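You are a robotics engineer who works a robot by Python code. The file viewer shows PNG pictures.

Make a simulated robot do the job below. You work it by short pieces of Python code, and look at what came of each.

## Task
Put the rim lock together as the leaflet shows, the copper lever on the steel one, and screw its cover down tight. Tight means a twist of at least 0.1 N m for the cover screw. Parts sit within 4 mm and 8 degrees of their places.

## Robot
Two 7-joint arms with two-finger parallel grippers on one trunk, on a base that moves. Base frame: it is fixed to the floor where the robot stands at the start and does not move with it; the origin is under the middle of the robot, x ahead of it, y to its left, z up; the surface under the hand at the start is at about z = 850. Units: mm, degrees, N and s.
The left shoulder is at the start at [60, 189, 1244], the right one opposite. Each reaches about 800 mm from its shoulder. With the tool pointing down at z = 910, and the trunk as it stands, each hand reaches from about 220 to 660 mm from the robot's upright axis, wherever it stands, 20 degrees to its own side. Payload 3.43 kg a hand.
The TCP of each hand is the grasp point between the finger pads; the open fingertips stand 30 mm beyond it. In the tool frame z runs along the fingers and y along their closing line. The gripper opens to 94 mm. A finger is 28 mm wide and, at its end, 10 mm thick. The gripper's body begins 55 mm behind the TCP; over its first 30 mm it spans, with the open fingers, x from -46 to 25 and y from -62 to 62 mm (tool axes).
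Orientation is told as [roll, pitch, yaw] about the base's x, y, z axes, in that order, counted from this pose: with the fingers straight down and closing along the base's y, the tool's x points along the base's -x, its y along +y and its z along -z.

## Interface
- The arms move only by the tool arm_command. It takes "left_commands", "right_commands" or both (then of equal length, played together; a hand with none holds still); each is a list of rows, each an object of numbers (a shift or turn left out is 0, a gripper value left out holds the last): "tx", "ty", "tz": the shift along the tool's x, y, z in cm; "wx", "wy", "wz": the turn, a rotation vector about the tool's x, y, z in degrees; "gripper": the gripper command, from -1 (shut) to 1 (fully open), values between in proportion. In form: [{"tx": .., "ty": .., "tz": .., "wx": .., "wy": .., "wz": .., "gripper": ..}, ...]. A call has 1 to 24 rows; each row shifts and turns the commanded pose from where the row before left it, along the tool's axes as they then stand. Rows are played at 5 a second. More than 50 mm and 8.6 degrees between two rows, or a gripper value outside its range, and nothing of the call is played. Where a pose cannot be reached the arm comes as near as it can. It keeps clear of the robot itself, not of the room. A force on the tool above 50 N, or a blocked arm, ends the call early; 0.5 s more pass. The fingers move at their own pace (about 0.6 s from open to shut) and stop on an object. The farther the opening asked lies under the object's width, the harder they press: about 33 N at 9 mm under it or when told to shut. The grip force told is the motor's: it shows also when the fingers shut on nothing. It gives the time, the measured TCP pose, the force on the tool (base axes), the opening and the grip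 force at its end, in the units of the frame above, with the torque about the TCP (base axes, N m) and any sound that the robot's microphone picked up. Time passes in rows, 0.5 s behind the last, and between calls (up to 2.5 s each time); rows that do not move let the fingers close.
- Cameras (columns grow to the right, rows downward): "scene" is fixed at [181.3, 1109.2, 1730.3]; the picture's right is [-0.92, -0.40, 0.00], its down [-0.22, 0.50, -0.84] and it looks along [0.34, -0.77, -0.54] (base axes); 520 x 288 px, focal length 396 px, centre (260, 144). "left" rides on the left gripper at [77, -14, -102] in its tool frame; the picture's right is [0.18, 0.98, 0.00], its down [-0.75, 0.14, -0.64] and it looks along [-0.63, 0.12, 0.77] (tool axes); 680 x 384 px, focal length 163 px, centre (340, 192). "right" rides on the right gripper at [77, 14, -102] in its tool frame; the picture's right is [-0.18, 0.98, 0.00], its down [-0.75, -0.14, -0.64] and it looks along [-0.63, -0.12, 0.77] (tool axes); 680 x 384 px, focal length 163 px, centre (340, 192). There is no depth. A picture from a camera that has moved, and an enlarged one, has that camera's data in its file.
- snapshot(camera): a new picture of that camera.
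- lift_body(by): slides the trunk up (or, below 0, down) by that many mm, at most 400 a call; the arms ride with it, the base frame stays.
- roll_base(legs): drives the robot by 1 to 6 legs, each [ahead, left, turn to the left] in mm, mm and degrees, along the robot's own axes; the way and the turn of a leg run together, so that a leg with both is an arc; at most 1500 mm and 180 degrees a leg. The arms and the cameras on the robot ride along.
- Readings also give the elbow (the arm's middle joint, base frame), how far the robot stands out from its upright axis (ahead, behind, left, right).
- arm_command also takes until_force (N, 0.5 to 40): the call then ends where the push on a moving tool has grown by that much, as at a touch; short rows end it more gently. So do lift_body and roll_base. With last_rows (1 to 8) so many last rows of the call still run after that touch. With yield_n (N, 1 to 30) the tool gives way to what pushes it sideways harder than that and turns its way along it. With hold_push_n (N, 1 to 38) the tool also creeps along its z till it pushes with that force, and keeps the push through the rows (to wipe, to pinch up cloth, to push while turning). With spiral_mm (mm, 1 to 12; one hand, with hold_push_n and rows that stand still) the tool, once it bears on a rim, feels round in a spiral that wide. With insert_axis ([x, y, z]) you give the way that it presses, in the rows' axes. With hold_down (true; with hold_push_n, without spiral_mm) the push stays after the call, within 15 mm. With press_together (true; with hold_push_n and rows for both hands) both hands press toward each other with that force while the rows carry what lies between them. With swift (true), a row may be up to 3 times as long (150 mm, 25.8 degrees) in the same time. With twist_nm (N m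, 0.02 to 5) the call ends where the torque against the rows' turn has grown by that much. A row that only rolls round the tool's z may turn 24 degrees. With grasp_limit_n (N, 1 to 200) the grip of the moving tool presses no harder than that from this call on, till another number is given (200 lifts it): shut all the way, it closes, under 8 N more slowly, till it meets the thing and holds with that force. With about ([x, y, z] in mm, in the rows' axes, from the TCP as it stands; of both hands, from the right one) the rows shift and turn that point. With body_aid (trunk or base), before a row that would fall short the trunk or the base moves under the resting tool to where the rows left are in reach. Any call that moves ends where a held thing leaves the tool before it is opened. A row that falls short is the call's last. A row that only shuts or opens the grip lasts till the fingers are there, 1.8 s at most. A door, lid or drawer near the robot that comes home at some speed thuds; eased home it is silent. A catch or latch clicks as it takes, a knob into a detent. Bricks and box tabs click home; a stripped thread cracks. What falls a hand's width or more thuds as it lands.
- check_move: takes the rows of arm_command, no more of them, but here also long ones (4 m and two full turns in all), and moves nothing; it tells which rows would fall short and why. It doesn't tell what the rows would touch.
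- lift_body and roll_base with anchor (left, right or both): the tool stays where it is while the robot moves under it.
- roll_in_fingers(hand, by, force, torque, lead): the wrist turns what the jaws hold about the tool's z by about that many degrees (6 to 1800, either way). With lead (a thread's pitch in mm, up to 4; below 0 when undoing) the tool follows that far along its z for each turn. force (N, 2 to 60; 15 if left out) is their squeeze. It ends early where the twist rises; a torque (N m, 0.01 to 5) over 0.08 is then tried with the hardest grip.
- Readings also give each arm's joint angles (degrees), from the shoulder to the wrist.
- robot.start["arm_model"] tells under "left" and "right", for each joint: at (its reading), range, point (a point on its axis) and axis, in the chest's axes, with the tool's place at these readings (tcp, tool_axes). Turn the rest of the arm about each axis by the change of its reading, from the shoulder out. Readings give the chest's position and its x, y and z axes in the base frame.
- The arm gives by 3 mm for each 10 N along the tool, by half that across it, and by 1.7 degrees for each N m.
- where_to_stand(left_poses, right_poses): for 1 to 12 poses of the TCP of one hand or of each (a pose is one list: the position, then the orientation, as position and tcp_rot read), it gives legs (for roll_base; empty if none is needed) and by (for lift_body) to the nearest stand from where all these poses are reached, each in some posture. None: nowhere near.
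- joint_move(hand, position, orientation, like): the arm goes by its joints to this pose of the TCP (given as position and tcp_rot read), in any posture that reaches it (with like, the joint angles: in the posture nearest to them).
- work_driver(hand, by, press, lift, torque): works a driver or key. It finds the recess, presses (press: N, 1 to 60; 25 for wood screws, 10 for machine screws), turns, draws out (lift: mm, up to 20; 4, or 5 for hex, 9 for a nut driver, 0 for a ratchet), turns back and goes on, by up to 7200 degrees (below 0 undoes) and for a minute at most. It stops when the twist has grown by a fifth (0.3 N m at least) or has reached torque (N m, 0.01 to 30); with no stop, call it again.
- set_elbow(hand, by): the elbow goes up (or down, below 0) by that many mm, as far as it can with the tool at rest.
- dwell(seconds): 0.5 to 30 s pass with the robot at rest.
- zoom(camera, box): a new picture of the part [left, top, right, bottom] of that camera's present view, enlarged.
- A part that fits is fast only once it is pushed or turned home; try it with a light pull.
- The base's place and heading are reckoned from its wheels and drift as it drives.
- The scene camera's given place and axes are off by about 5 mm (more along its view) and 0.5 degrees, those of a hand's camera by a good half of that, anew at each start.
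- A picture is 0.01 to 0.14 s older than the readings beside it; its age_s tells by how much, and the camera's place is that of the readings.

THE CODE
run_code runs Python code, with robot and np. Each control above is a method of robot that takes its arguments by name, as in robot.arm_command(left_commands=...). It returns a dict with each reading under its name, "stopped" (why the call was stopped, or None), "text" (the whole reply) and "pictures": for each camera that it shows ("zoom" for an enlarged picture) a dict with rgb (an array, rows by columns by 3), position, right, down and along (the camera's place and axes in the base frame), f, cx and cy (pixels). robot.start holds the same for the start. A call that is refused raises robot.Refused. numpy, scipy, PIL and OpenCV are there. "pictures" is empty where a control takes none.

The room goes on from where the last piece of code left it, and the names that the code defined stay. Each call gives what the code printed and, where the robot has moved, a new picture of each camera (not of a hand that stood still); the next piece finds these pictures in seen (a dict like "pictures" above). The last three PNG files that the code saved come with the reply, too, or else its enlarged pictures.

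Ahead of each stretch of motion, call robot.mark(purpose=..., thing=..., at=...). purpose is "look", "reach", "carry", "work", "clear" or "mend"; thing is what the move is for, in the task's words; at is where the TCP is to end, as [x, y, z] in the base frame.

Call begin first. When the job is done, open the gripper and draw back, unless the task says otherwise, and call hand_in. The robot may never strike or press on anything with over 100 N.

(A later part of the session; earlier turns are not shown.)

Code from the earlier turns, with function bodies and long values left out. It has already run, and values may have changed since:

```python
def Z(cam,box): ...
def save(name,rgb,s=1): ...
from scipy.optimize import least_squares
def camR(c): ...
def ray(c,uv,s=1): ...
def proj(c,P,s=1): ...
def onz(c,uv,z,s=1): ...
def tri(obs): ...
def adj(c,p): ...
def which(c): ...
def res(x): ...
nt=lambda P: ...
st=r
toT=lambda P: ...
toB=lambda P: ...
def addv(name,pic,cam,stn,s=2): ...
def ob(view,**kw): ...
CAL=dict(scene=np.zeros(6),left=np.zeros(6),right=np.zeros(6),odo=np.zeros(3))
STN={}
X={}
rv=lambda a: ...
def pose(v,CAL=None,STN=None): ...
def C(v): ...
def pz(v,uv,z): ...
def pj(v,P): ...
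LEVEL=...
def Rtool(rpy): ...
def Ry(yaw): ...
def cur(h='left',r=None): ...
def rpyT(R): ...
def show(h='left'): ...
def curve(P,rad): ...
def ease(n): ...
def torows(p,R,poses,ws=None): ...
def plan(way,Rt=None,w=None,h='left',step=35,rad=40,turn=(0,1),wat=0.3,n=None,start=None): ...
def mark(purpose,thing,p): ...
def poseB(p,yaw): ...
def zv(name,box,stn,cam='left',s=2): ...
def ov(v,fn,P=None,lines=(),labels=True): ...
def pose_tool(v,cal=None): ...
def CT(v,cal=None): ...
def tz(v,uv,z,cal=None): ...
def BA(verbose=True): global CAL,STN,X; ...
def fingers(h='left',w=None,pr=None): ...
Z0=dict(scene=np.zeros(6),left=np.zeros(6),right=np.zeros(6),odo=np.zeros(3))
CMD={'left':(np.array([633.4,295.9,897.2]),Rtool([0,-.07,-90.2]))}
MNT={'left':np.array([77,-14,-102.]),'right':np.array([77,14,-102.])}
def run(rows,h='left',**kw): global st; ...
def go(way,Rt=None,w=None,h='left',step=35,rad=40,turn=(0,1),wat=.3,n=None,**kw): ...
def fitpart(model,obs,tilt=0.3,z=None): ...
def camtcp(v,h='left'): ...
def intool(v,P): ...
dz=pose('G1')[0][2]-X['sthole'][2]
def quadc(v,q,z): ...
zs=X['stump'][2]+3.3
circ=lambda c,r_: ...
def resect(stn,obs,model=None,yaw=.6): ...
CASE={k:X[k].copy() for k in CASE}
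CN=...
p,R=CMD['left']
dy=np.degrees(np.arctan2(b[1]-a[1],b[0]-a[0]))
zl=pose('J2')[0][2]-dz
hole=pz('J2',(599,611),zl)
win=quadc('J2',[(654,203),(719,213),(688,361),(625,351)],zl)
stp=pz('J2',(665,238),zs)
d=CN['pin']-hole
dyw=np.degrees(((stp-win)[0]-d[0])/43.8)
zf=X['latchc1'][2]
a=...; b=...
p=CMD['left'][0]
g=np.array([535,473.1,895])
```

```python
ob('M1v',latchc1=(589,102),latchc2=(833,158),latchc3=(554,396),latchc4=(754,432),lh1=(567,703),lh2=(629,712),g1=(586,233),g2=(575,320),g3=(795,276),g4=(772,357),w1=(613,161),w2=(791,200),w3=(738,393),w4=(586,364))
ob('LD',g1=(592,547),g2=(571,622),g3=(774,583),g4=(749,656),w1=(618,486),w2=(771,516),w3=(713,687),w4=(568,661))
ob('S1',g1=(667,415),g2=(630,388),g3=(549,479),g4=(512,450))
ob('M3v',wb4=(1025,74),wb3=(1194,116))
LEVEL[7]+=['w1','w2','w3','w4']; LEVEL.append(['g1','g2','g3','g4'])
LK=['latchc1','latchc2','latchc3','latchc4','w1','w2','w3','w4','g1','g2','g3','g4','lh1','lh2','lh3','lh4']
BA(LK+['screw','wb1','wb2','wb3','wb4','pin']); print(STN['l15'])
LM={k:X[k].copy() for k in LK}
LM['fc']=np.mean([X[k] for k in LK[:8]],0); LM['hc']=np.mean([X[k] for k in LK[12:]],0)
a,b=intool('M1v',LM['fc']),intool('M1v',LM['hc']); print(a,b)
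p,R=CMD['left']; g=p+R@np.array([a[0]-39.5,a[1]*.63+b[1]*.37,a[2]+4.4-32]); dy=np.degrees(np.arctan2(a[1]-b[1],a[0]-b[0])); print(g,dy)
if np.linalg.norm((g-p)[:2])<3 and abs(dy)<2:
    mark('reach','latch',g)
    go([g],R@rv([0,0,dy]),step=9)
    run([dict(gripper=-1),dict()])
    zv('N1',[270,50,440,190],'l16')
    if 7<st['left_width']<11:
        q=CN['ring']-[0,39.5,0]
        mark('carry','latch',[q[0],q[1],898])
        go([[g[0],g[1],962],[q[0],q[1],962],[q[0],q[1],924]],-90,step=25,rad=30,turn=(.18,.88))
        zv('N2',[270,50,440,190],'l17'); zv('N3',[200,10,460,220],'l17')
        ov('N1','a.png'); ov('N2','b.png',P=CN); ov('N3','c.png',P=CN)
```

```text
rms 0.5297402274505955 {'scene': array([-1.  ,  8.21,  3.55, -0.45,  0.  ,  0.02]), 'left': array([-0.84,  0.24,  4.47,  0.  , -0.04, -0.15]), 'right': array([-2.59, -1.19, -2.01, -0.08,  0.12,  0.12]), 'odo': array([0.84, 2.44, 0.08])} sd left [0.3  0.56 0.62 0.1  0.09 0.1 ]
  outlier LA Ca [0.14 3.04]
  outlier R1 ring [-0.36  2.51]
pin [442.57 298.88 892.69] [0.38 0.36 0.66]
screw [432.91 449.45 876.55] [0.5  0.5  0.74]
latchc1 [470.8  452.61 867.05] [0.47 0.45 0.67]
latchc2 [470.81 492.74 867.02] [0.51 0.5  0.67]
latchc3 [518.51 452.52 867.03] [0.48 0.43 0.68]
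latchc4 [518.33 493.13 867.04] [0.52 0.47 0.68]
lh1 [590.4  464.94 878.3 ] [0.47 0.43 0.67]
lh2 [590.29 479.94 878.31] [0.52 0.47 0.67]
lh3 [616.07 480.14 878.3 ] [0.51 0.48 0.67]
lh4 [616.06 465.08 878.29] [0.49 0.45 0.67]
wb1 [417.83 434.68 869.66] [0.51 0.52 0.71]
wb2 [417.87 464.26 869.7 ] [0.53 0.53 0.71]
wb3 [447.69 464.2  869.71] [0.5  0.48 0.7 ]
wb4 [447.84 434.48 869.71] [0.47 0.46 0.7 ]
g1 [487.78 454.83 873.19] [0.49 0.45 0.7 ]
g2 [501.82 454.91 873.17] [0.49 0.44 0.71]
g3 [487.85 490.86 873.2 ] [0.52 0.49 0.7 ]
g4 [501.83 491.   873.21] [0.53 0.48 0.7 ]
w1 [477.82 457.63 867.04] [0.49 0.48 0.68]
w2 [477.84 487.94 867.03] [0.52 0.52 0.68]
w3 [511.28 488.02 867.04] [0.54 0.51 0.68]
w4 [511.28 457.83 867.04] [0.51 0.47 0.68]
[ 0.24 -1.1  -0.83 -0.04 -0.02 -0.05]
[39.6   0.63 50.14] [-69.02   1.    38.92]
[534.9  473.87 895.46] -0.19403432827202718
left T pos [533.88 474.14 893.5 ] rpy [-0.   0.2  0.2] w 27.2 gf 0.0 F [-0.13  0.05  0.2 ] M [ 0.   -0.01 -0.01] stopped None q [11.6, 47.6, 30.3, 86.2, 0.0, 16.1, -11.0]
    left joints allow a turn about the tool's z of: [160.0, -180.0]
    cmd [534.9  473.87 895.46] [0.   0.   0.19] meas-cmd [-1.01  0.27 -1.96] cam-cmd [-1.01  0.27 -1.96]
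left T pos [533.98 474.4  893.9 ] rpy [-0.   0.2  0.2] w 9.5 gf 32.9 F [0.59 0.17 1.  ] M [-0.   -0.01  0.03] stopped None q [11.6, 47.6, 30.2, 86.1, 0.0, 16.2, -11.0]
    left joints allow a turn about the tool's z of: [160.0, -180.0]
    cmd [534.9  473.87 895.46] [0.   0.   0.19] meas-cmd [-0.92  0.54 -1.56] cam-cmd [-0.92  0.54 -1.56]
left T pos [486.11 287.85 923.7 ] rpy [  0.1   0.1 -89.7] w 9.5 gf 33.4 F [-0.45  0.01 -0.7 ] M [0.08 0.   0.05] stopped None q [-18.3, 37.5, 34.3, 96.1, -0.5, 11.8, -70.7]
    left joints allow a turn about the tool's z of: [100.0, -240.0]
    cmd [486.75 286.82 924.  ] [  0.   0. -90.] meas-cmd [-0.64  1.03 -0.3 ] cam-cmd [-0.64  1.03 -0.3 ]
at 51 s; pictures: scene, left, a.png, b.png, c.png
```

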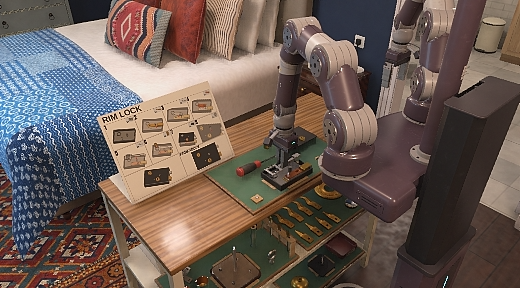

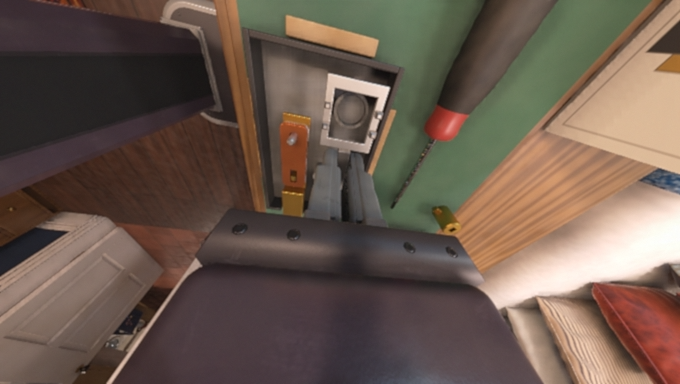

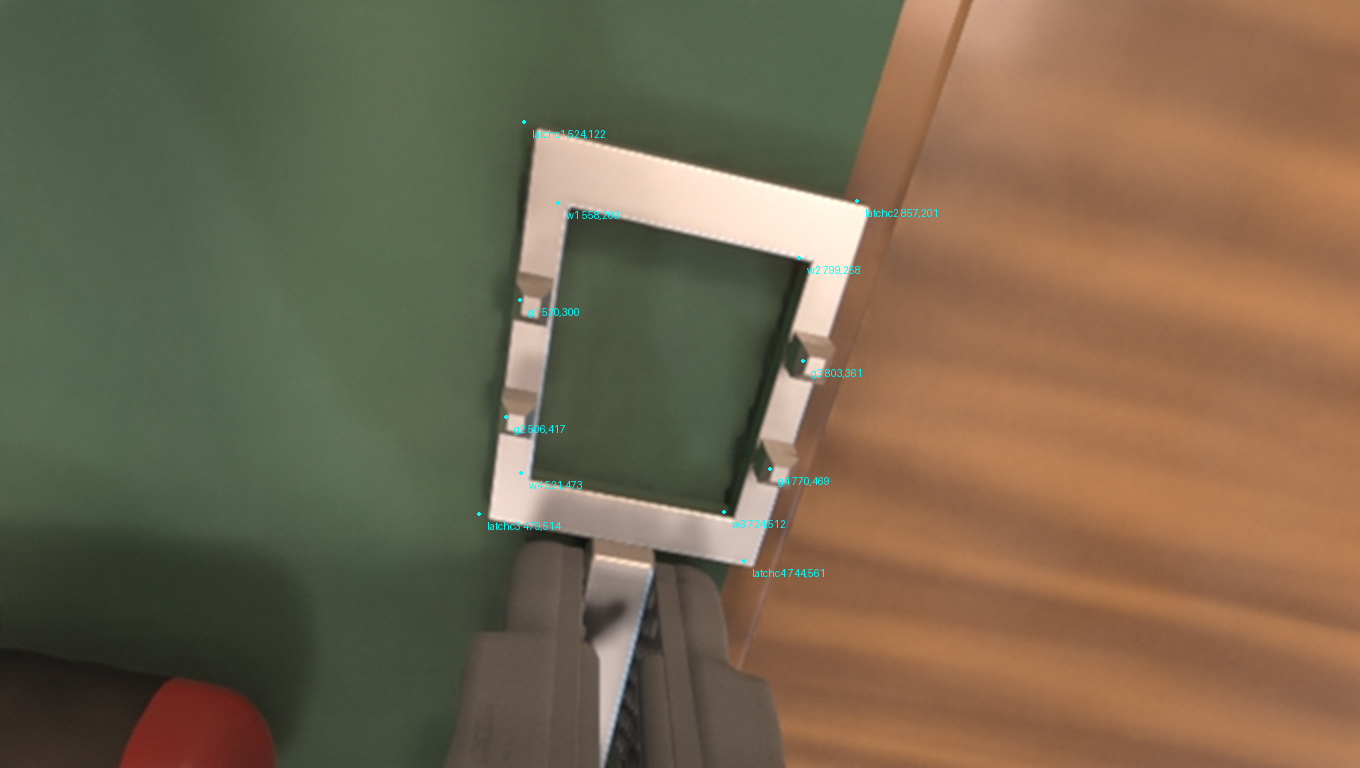

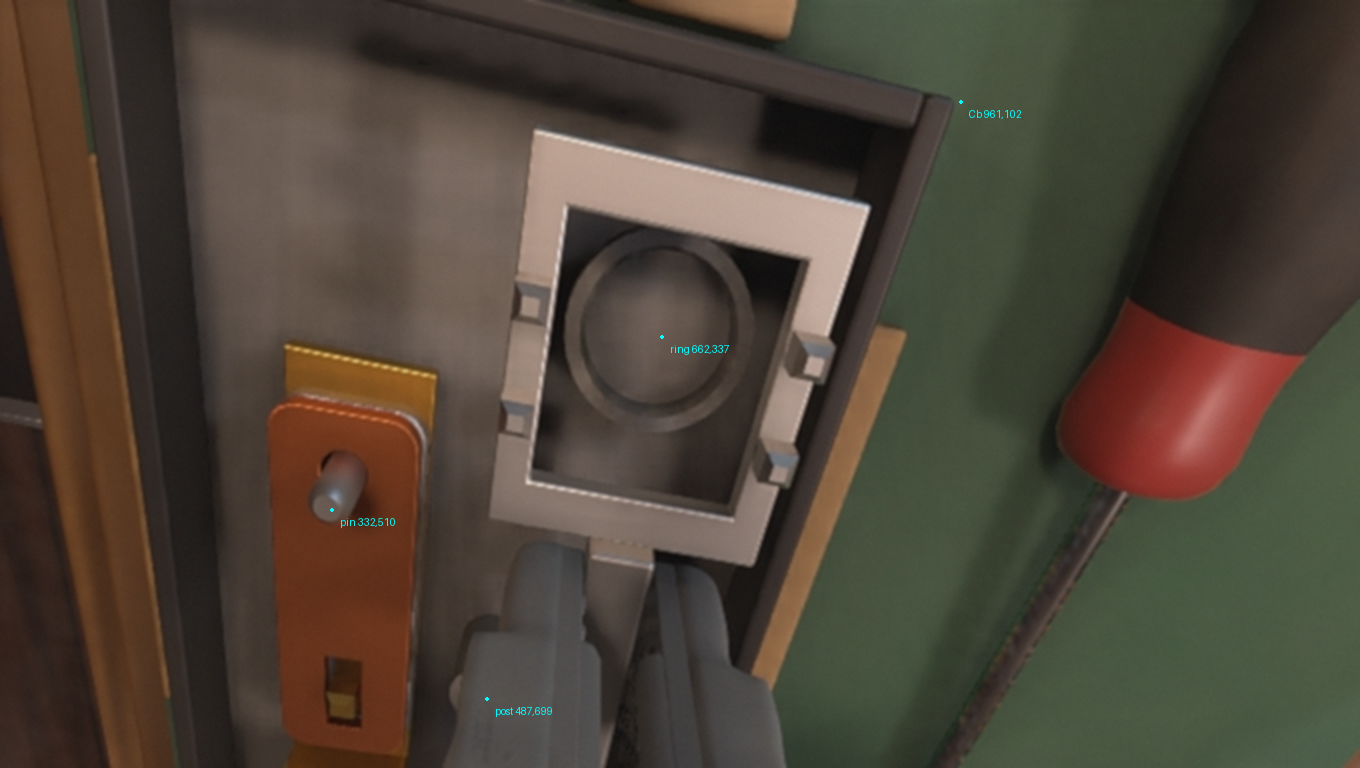

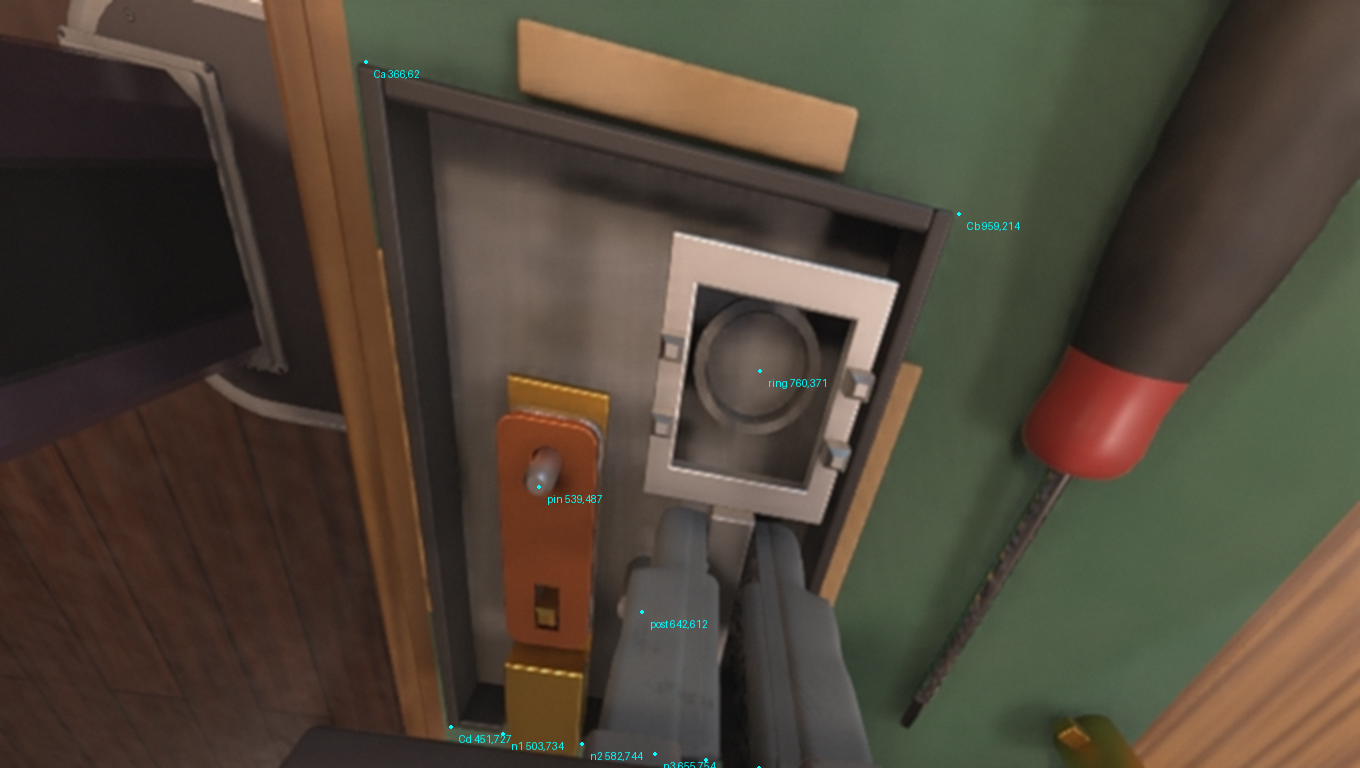

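```python
def fitcirc(v,uvs,z):
    P=np.array([pz(v,q,z) for q in uvs]); s=least_squares(lambda x:np.linalg.norm(P[:,:2]-x[:2],axis=1)-x[2],np.r_[P[:,:2].mean(0),5]); return np.r_[s.x[:2],z],s.x[2],np.abs(s.fun).max()
zr=X['ring'][2]
print(X['ring'],fitcirc('C4',[(330,562),(183,380),(608,180),(240,180),(520,440),(590,70),(360,35),(215,505)],zr),fitcirc('C4',[(335,523),(216,370),(574,200),(455,48),(270,180),(500,420)],zr))
resect('l17',[('N2','pin',(326,507)),('N2','Cb',(954,97)),('N3','Ca',(359,62)),('N3','Cd',(447,725))],CN)
rc=fitcirc('N2',[(566,332),(753,325),(652,434),(662,227),(592,258),(728,402),(588,402),(730,259)],zr); print(rc,CN['ring'])
ML=fitpart(LM,[('N2','latchc1',(534,127)),('N2','latchc2',(872,205)),('N2','latchc3',(489,518)),('N2','latchc4',(754,567)),('N2','w1',(567,205)),('N2','w2',(810,260)),('N2','w3',(733,518)),('N2','w4',(528,481)),('N2','g1',(531,305)),('N2','g2',(515,422)),('N2','g3',(815,366)),('N2','g4',(780,473))],z=('fc',897,3))
print('fc',ML['fc'],'hc',ML['hc'],'notch',(CN['n3']+CN['n4'])/2,'post',CN['post'])
o,Rc=pose('N2'); print('tcp est',o-CMD['left'][1]@(MNT['left']+pose_tool('N2',Z0)[1]@CAL['left'][:3]))
zv('N4',[245,148,332,196],'S','scene'); ov('N4','a.png',P=ML,labels=False)
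```

```text
[487.99 326.95 871.31] (array([488.81, 326.74, 871.31]), np.float64(14.62198993223953), np.float64(0.30928864739526674)) (array([488.73, 326.83, 871.31]), np.float64(12.32337330075817), np.float64(0.03754158598521684))
resect [ 1.11 -0.12  0.28 -0.01  0.   -0.11] res [-0.11  0.46 -0.54  0.18  0.46 -0.99  0.83  0.56]
(array([487.35, 325.92, 871.31]), np.float64(14.754787394082395), np.float64(0.3063766567713486)) [486.75 326.32 871.3 ]
fit [ -39.15 -176.05   29.83    0.02   -0.03  -90.05] res [ 0.22 -0.91 -1.17 -0.45 -1.01  0.78 -0.28 -0.27  0.41  0.84  0.51  0.83  0.62 -0.56  0.89 -1.13 -0.68  0.05  0.04  0.25  0.11 -0.1   0.42  0.65
  0.05 -0.1  -0.05]
fc [485.74 326.92 896.86] hc [485.36 218.3  908.15] notch [487.14 206.81 886.05] post [467.79 264.19 886.61]
tcp est [485.19 286.33 923.37]
at 51 s; pictures: a.png
```

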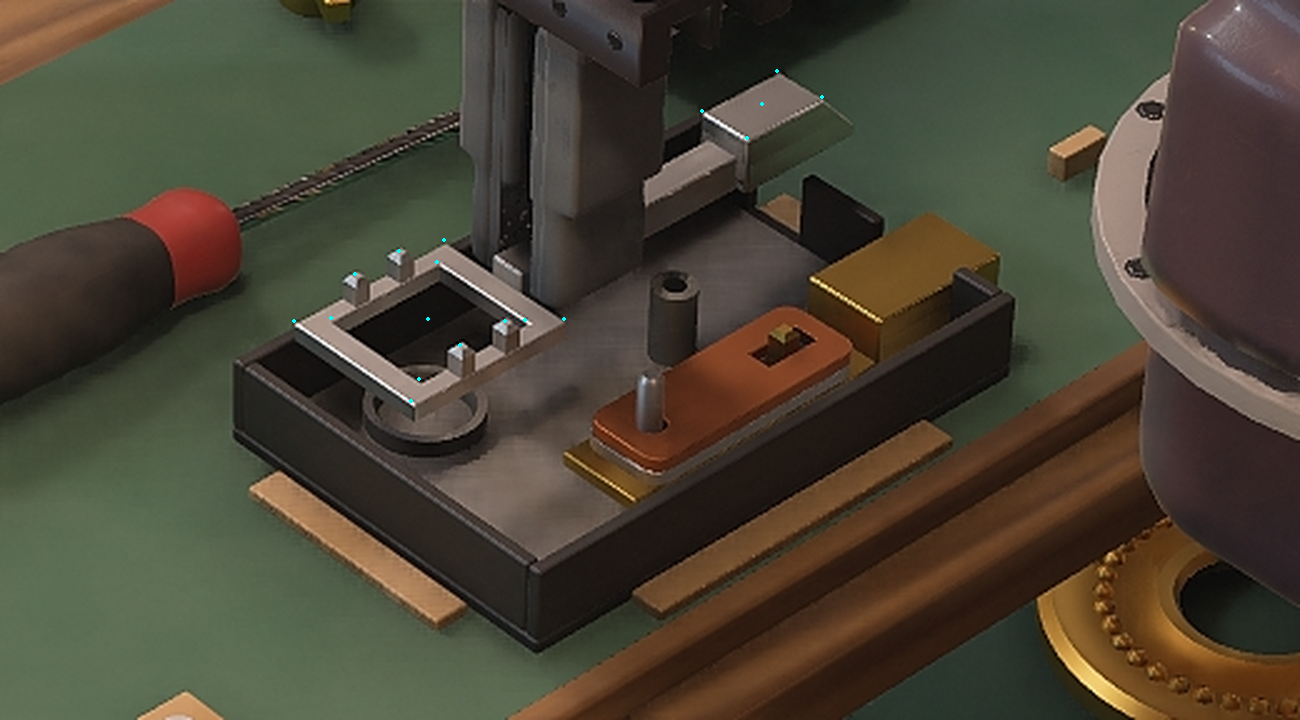

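```python
CN['ring']=np.array([487.4,326.0,zr])
p=CMD['left'][0]+[1.62,-.75,0]
mark('carry','latch',[p[0],p[1],897.5])
go([[p[0],p[1],921],[p[0],p[1],895.5]],-89.95,step=4.5,rad=1,turn=(0,.2),until_force=3.5)
zv('O1',[230,20,440,200],'l18'); zv('O2',[245,148,332,196],'S','scene'); print(camtcp('O1')); ov('O1','a.png',P=CN);ov('O2','b.png',P={})
```

```text
left T pos [488.36 286.37 919.3 ] rpy [  0.1   0.1 -89.7] w 9.5 gf 32.7 F [ 0.57 -0.5  -1.7 ] M [ 0.02  0.02 -0.01] stopped stopped in row 4 (left hand): the force on the tool changed by as much as was asked; the commanded pose now lies on the row's line, as far along as the tool got q [-18.4, 38.6, 34.3, 95.1, -0.6, 11.8, -70.5]
    left joints allow a turn about the tool's z of: [100.0, -240.0]
    stopped in row 4 (left hand): the force on the tool changed by as much as was asked; the commanded pose now lies on the row's line, as far along as the tool got
    cmd [488.37 286.07 895.5 ] [  0.     0.   -89.95] meas-cmd [-0.01  0.3  23.8 ] cam-cmd [-0.01  0.3  23.8 ]
[487.46 285.04 918.3 ]
at 52 s; pictures: scene, left, a.png, b.png
```

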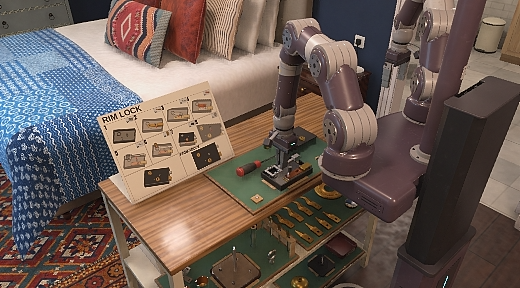

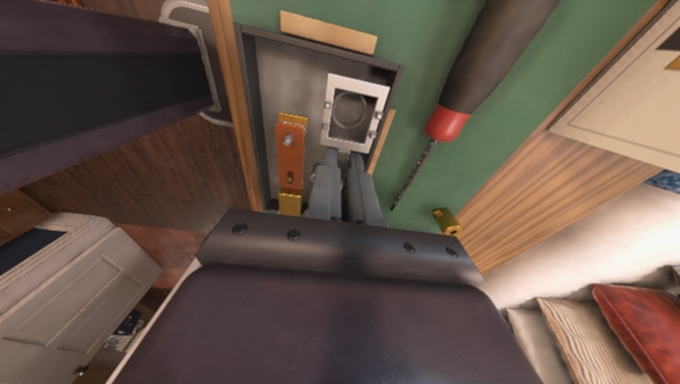

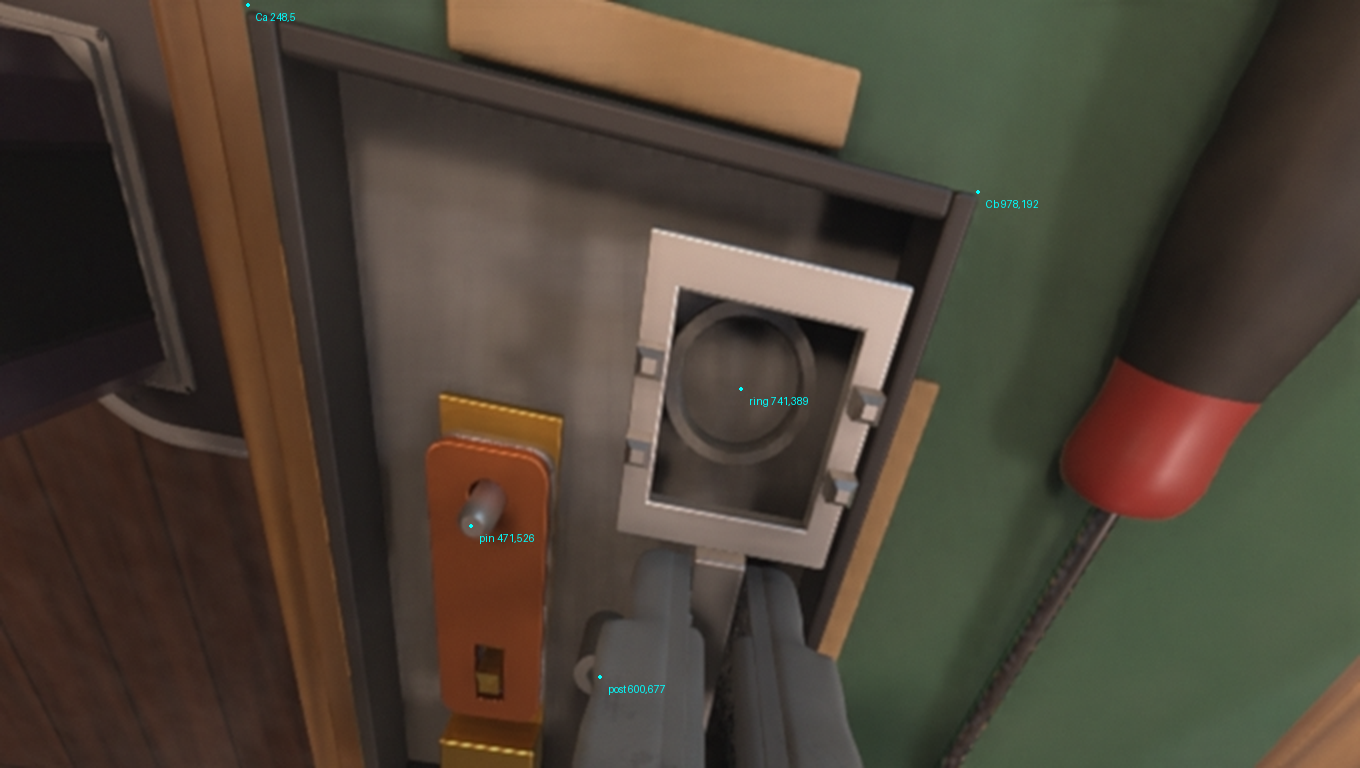

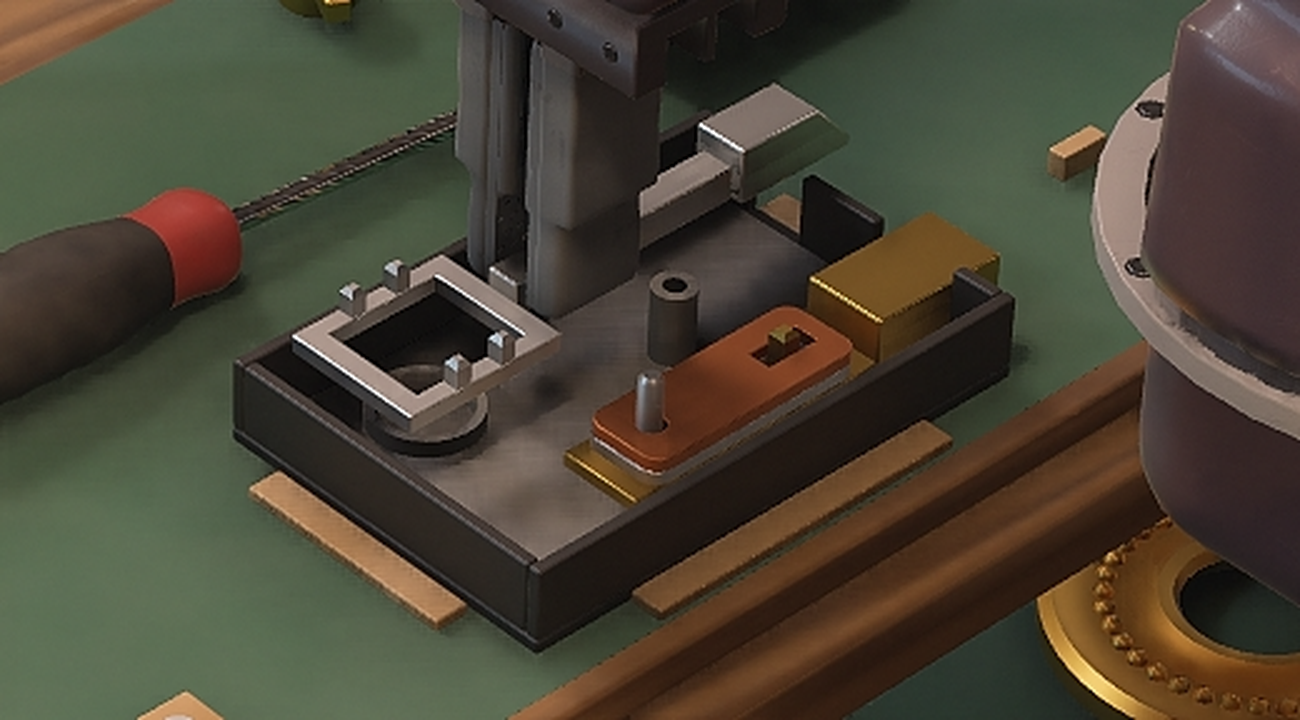

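```python
resect('l18',[('O1','pin',(473,525)),('O1','Cb',(979,193)),('O1','Ca',(247,10)),('O1','ring',(741,388))],CN)
ML=fitpart(LM,[('O1','latchc1',(651,227)),('O1','latchc2',(914,287)),('O1','latchc3',(617,531)),('O1','latchc4',(823,569)),('O1','w1',(677,287)),('O1','w2',(866,331)),('O1','w3',(807,531)),('O1','w4',(647,502)),('O1','g1',(650,365)),('O1','g2',(637,456)),('O1','g3',(870,413)),('O1','g4',(843,496))],z=('fc',892,3))
print('fc',ML['fc'],'hc',ML['hc'])
zv('O3',[560,60,680,130],'r2','right'); ov('O3','a.png',P={**{k:ML[k] for k in ['lh1','lh2','lh3','lh4']},**CN})
```

```text
resect [ 0.07  0.17  0.04 -0.02  0.   -0.24] res [-0.28  1.18 -0.79 -0.52  0.7  -0.67  0.29  0.44]
fit [ -37.14 -177.2    24.72    0.01   -0.03  -90.23] res [ 0.45 -0.73 -0.73 -0.15 -0.91  0.58 -0.3  -0.24  0.43  0.94  0.49  0.24  0.22 -0.51  0.72 -0.8  -0.89  0.18 -0.02  0.32  0.15 -0.29  0.32  0.41
  0.04 -0.11 -0.08]
fc [487.84 325.77 891.75] hc [487.13 217.15 903.04]
at 52 s; pictures: a.png
```

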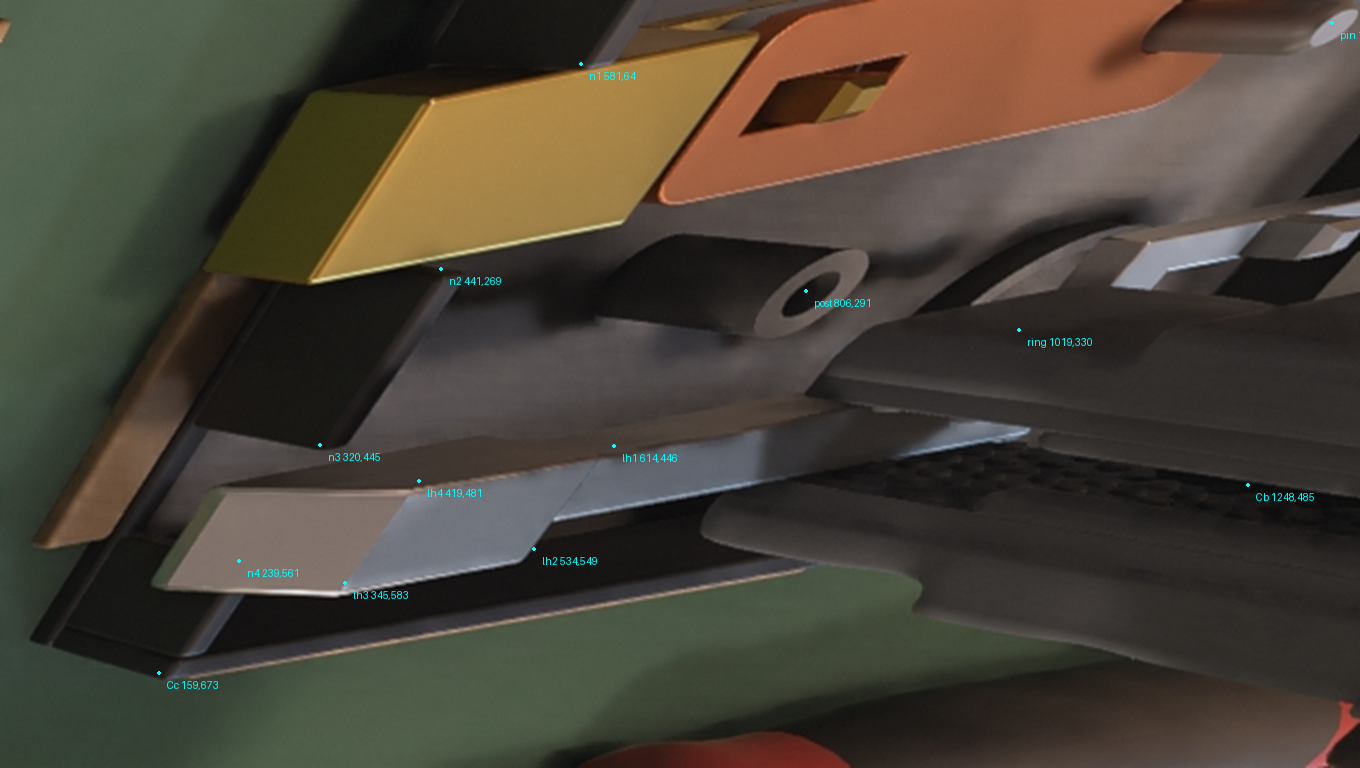

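```python
CMD['left']=(np.array([p[0],p[1],918.9]),CMD['left'][1])
p=CMD['left'][0]+[-.85,.3,0]
mark('carry','latch',[p[0],p[1],897.5])
rows=torows(*CMD['left'],[(p,Ry(-90.5))])+plan([[p[0],p[1],895.5]],step=4,start=(p,Ry(-90.5)))
run(rows,until_force=3.5)
zv('O1',[230,20,440,200],'l19'); zv('O2',[245,148,332,196],'S','scene'); zv('O3',[560,60,680,130],'r2','right'); print(camtcp('O1')); ov('O1','a.png',P=CN);ov('O2','b.png',P={});ov('O3','c.png',P={})
```

```text
left T pos [487.71 287.5  898.6 ] rpy [ -0.2  -0.1 -90.7] w 9.5 gf 33.2 F [ 0.56 -1.18 -1.8 ] M [ 0.1  -0.01  0.04] stopped stopped in row 10 (left hand): the force on the tool changed by as much as was asked; the commanded pose now lies on the row's line, as far along as the tool got q [-18.1, 42.0, 34.8, 92.8, 0.3, 10.5, -72.5]
    left joints allow a turn about the tool's z of: [100.0, -240.0]
    stopped in row 10 (left hand): the force on the tool changed by as much as was asked; the commanded pose now lies on the row's line, as far along as the tool got
    cmd [487.52 286.37 895.5 ] [  0.    0.  -90.5] meas-cmd [0.2  1.14 3.1 ] cam-cmd [0.2  1.14 3.1 ]
[488.28 286.98 899.3 ]
at 55 s; pictures: scene, left, a.png, b.png, c.png
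```

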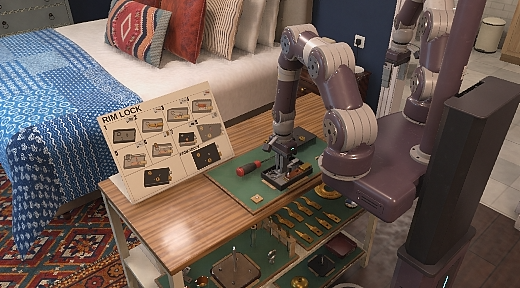

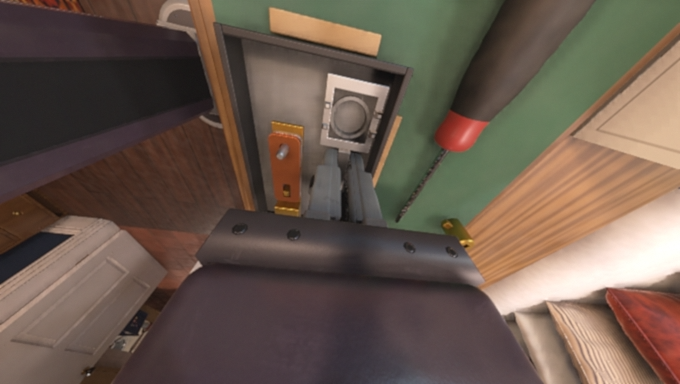

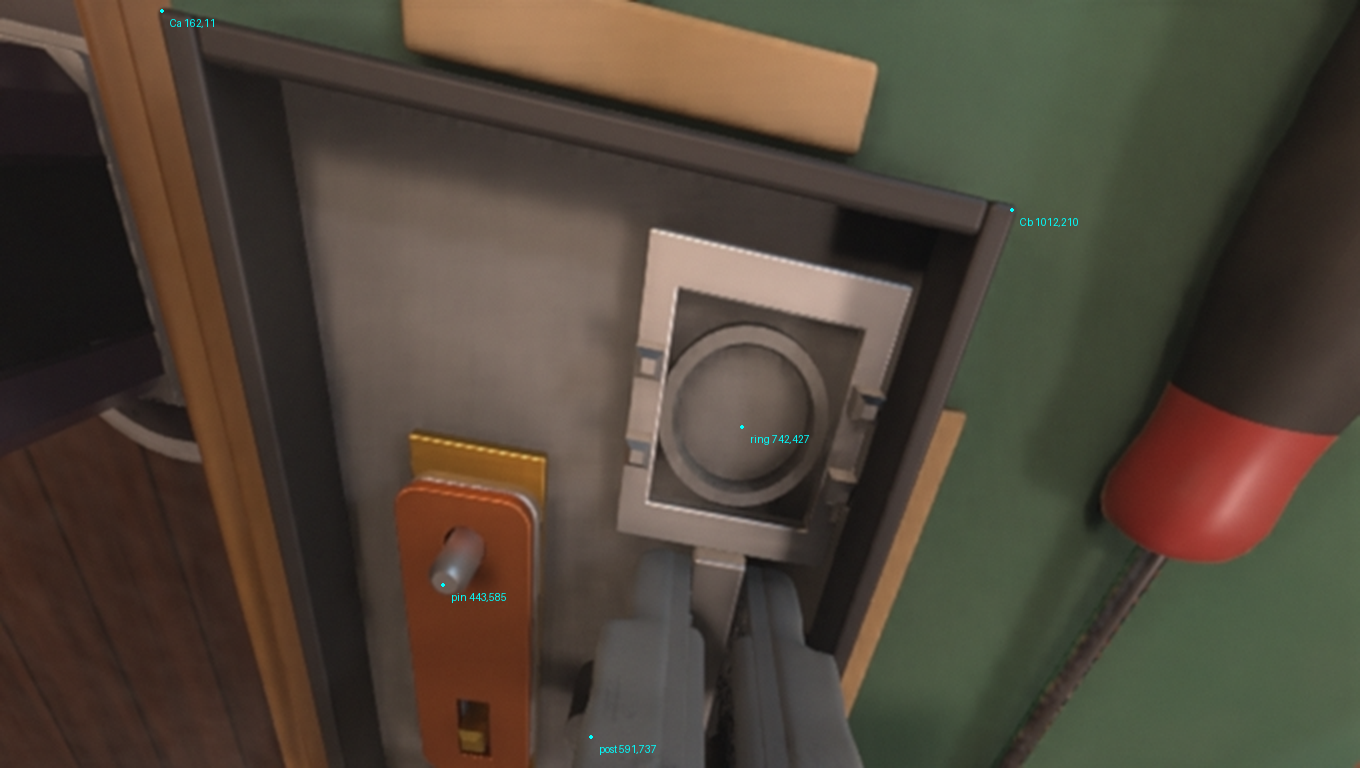

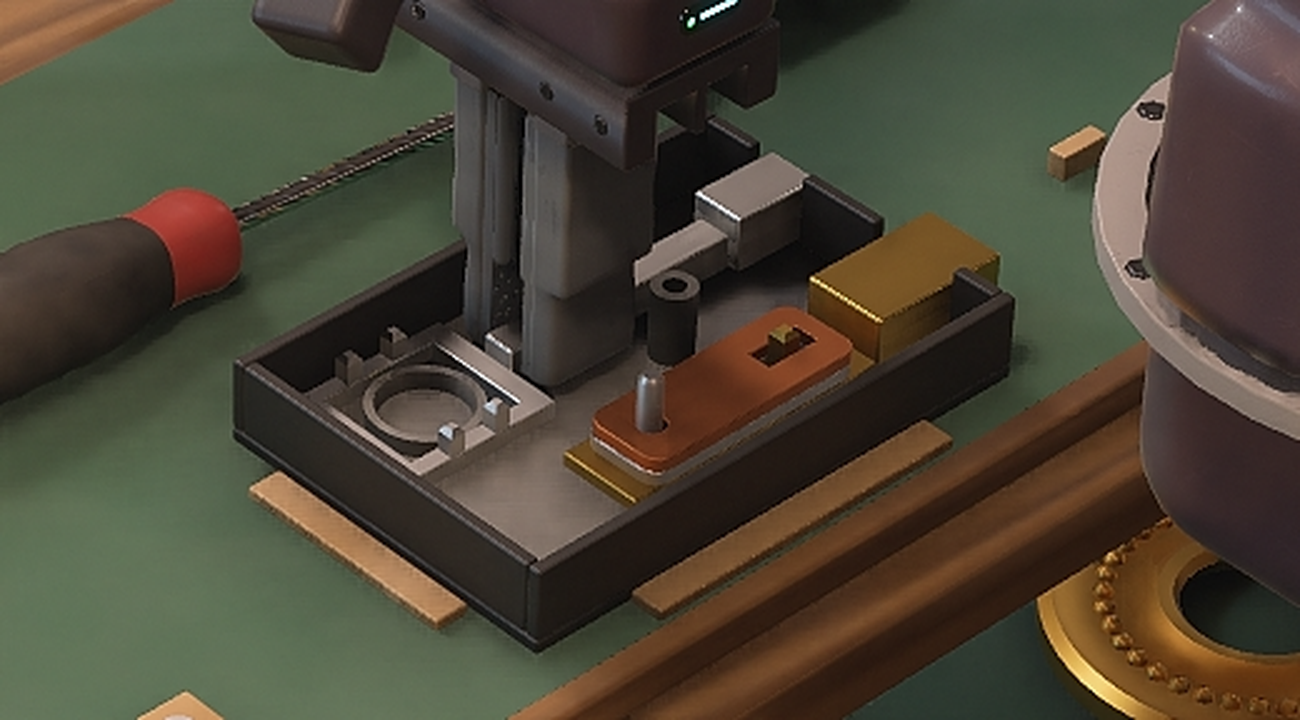

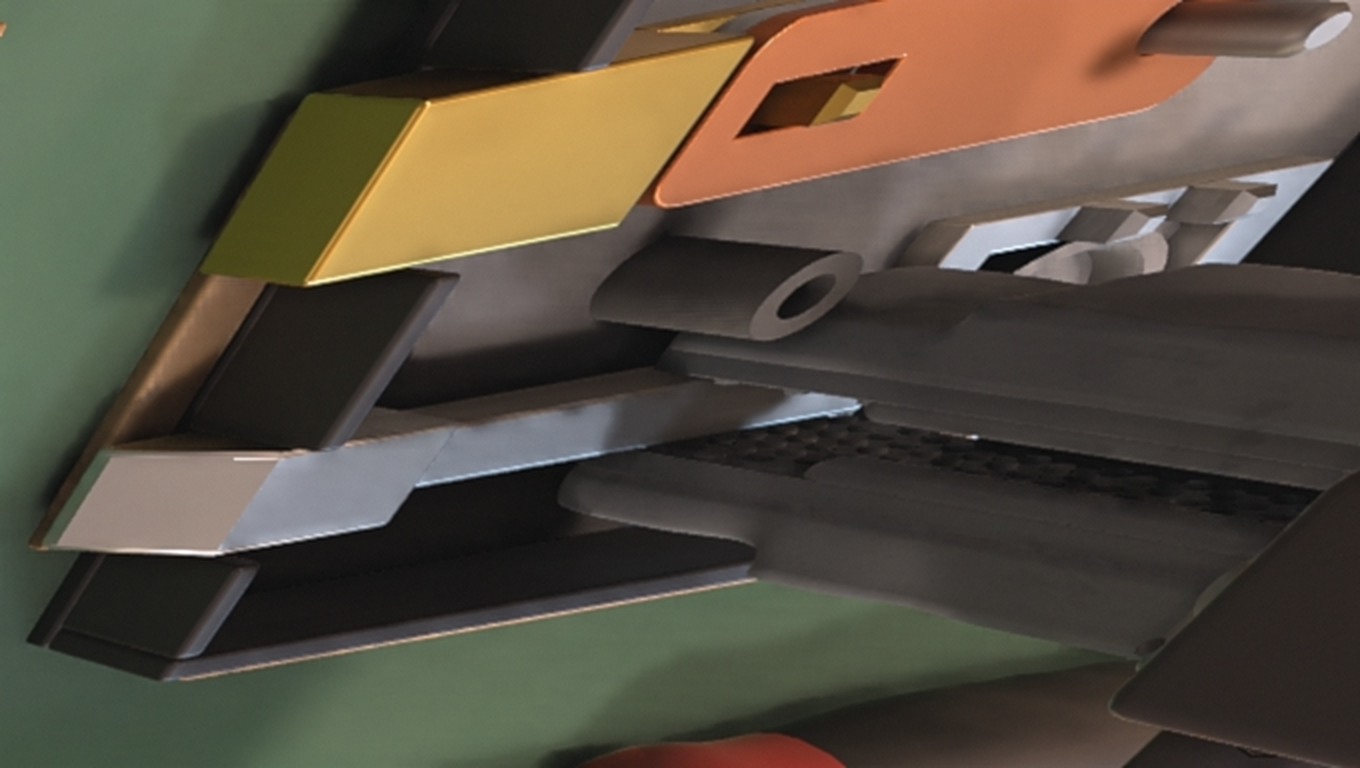

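```python
resect('l19',[('O1','pin',(444,582)),('O1','Cb',(1016,205)),('O1','Ca',(162,7))],CN)
print(fitcirc('O1',[(658,418),(829,412),(748,323),(738,507),(686,350),(806,478),(680,478),(808,352)],zr))
ML=fitpart(LM,[('O1','latchc1',(651,227)),('O1','latchc2',(914,287)),('O1','latchc3',(617,531)),('O1','w1',(677,287)),('O1','w2',(866,331)),('O1','w3',(807,531)),('O1','w4',(647,502)),('O1','g1',(650,365)),('O1','g2',(637,456))],z=('fc',871,3))
print('fc',ML['fc'],'hc',ML['hc'],[ML[k] for k in('g1','g2','g3','g4')])
F=X['foll']; print('foll',F)
for v,qs in [('A2',[(609,661),(638,679),(611,697),(583,679)]),('C5',[(1112,379),(1182,343),(1201,369),(1133,406)])]:
    P=np.array([pz(v,q,F[2]) for q in qs]); e=np.roll(P,-1,0)-P; print(P.mean(0),np.degrees(np.arctan2(e[:,1],e[:,0]))%90,np.linalg.norm(e,axis=1))
a=tri([(C('A2'),(535,539),2),(C('C5'),(996,183),2),(C('E2'),(196,314),2)]); print(a)
for z in (a[0][2],):
    print([pz('A2',q,z)-F for q in [(535,539),(517,559),(578,564),(560,583),(698,632),(688,646),(667,614)]])
```

```text
resect [-0.16 -0.45 -0.   -0.01  0.01 -0.09] res [ 0.28  0.66 -0.4  -0.07  0.16 -0.37]
(array([487.32, 326.24, 871.31]), np.float64(14.840473073108246), np.float64(0.2485167263023822))
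fit [ -37.24 -176.12    5.63   -0.01   -0.02  -90.89] res [ 0.43 -0.68 -0.67 -0.15 -0.8   0.46  0.43  0.95  0.53  0.25  0.29 -0.5   0.8  -0.89 -0.95  0.18 -0.04  0.27 -0.04 -0.06  0.55]
fc [488.09 326.84 872.66] hc [486.12 218.24 883.96] [array([470.23, 333.93, 878.81]), array([470.09, 319.89, 878.8 ]), array([506.25, 333.3 , 878.83]), array([506.18, 319.31, 878.84])]
foll [641.21 222.28 895.9 ]
[641.17 222.41 895.9 ] [58.87 56.44 57.   56.58] [7.25 7.13 7.23 6.89]
[641.18 222.19 895.9 ] [61.96 62.27 66.12 62.08] [7.77 7.   7.82 7.57]
(array([623.8 , 234.82, 874.6 ]), array([0.3 , 0.09, 0.36]))
[array([-17.3 ,  12.91, -21.3 ]), array([-19.96,   7.12, -21.3 ]), array([ -8.12,   8.15, -21.3 ]), array([-10.73,   2.43, -21.3 ]), array([ 19.4 ,  -5.69, -21.3 ]), array([ 18.37, -10.15, -21.3 ]), array([ 11.97,  -1.85, -21.3 ])]
at 55 s; pictures: none, as the robot has not moved
```

```python
CMD['left']=(np.array([p[0],p[1],899.4]),CMD['left'][1])
p=CMD['left'][0]+[-.2,-.55,-1.4]
mark('carry','latch',p)
run(torows(*CMD['left'],[(p,Ry(-90.1))]))
mark('clear','latch',[p[0],p[1],950])
run([dict(gripper=13.5/47-1),dict()])
g=np.array([641.2,222.3,913.5])
mark('reach','follower',g)
go([[p[0],p[1],968],[g[0],g[1],968],[g[0],g[1],934]],-90,40,step=28,rad=30,wat=.42)
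zv('P1',[290,100,410,200],'l20'); zv('P2',[245,148,332,196],'S','scene'); zv('P3',[40,0,420,230],'l20')
ov('P1','a.png');ov('P2','b.png',P={});ov('P3','c.png')
```

```text
left T pos [487.46 286.39 898.7 ] rpy [  0.2   0.2 -90.2] w 9.5 gf 32.6 F [1.36 0.64 2.1 ] M [ 0.21  0.02 -0.08] stopped None q [-18.4, 42.0, 34.9, 92.9, -0.9, 10.1, -70.7]
    left joints allow a turn about the tool's z of: [100.0, -240.0]
    cmd [487.32 285.82 898.  ] [  0.    0.  -90.1] meas-cmd [0.15 0.57 0.7 ] cam-cmd [0.15 0.57 0.7 ]
left T pos [488.19 286.73 898.2 ] rpy [  0.1   0.3 -90.2] w 13.3 gf 0.1 F [0.77 0.48 0.4 ] M [-0.    0.01  0.02] stopped None q [-18.5, 42.2, 34.8, 92.8, -1.1, 10.2, -70.3]
    left joints allow a turn about the tool's z of: [100.0, -240.0]
    cmd [487.32 285.82 898.  ] [  0.    0.  -90.1] meas-cmd [0.87 0.91 0.2 ] cam-cmd [0.87 0.91 0.2 ]
left T pos [641.09 222.3  934.5 ] rpy [ -0.2  -0.3 -90.3] w 40.5 gf 0.1 F [-0.95 -0.34  0.4 ] M [-0.01  0.   -0.01] stopped None q [-19.5, 64.1, 13.9, 58.3, 0.3, 43.7, -70.7]
    left joints allow a turn about the tool's z of: [100.0, -240.0]
    cmd [641.2 222.3 934. ] [  0.   0. -90.] meas-cmd [-0.11 -0.    0.5 ] cam-cmd [-0.11 -0.    0.5 ]
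at 59 s; pictures: scene, left, a.png, b.png, c.png
```

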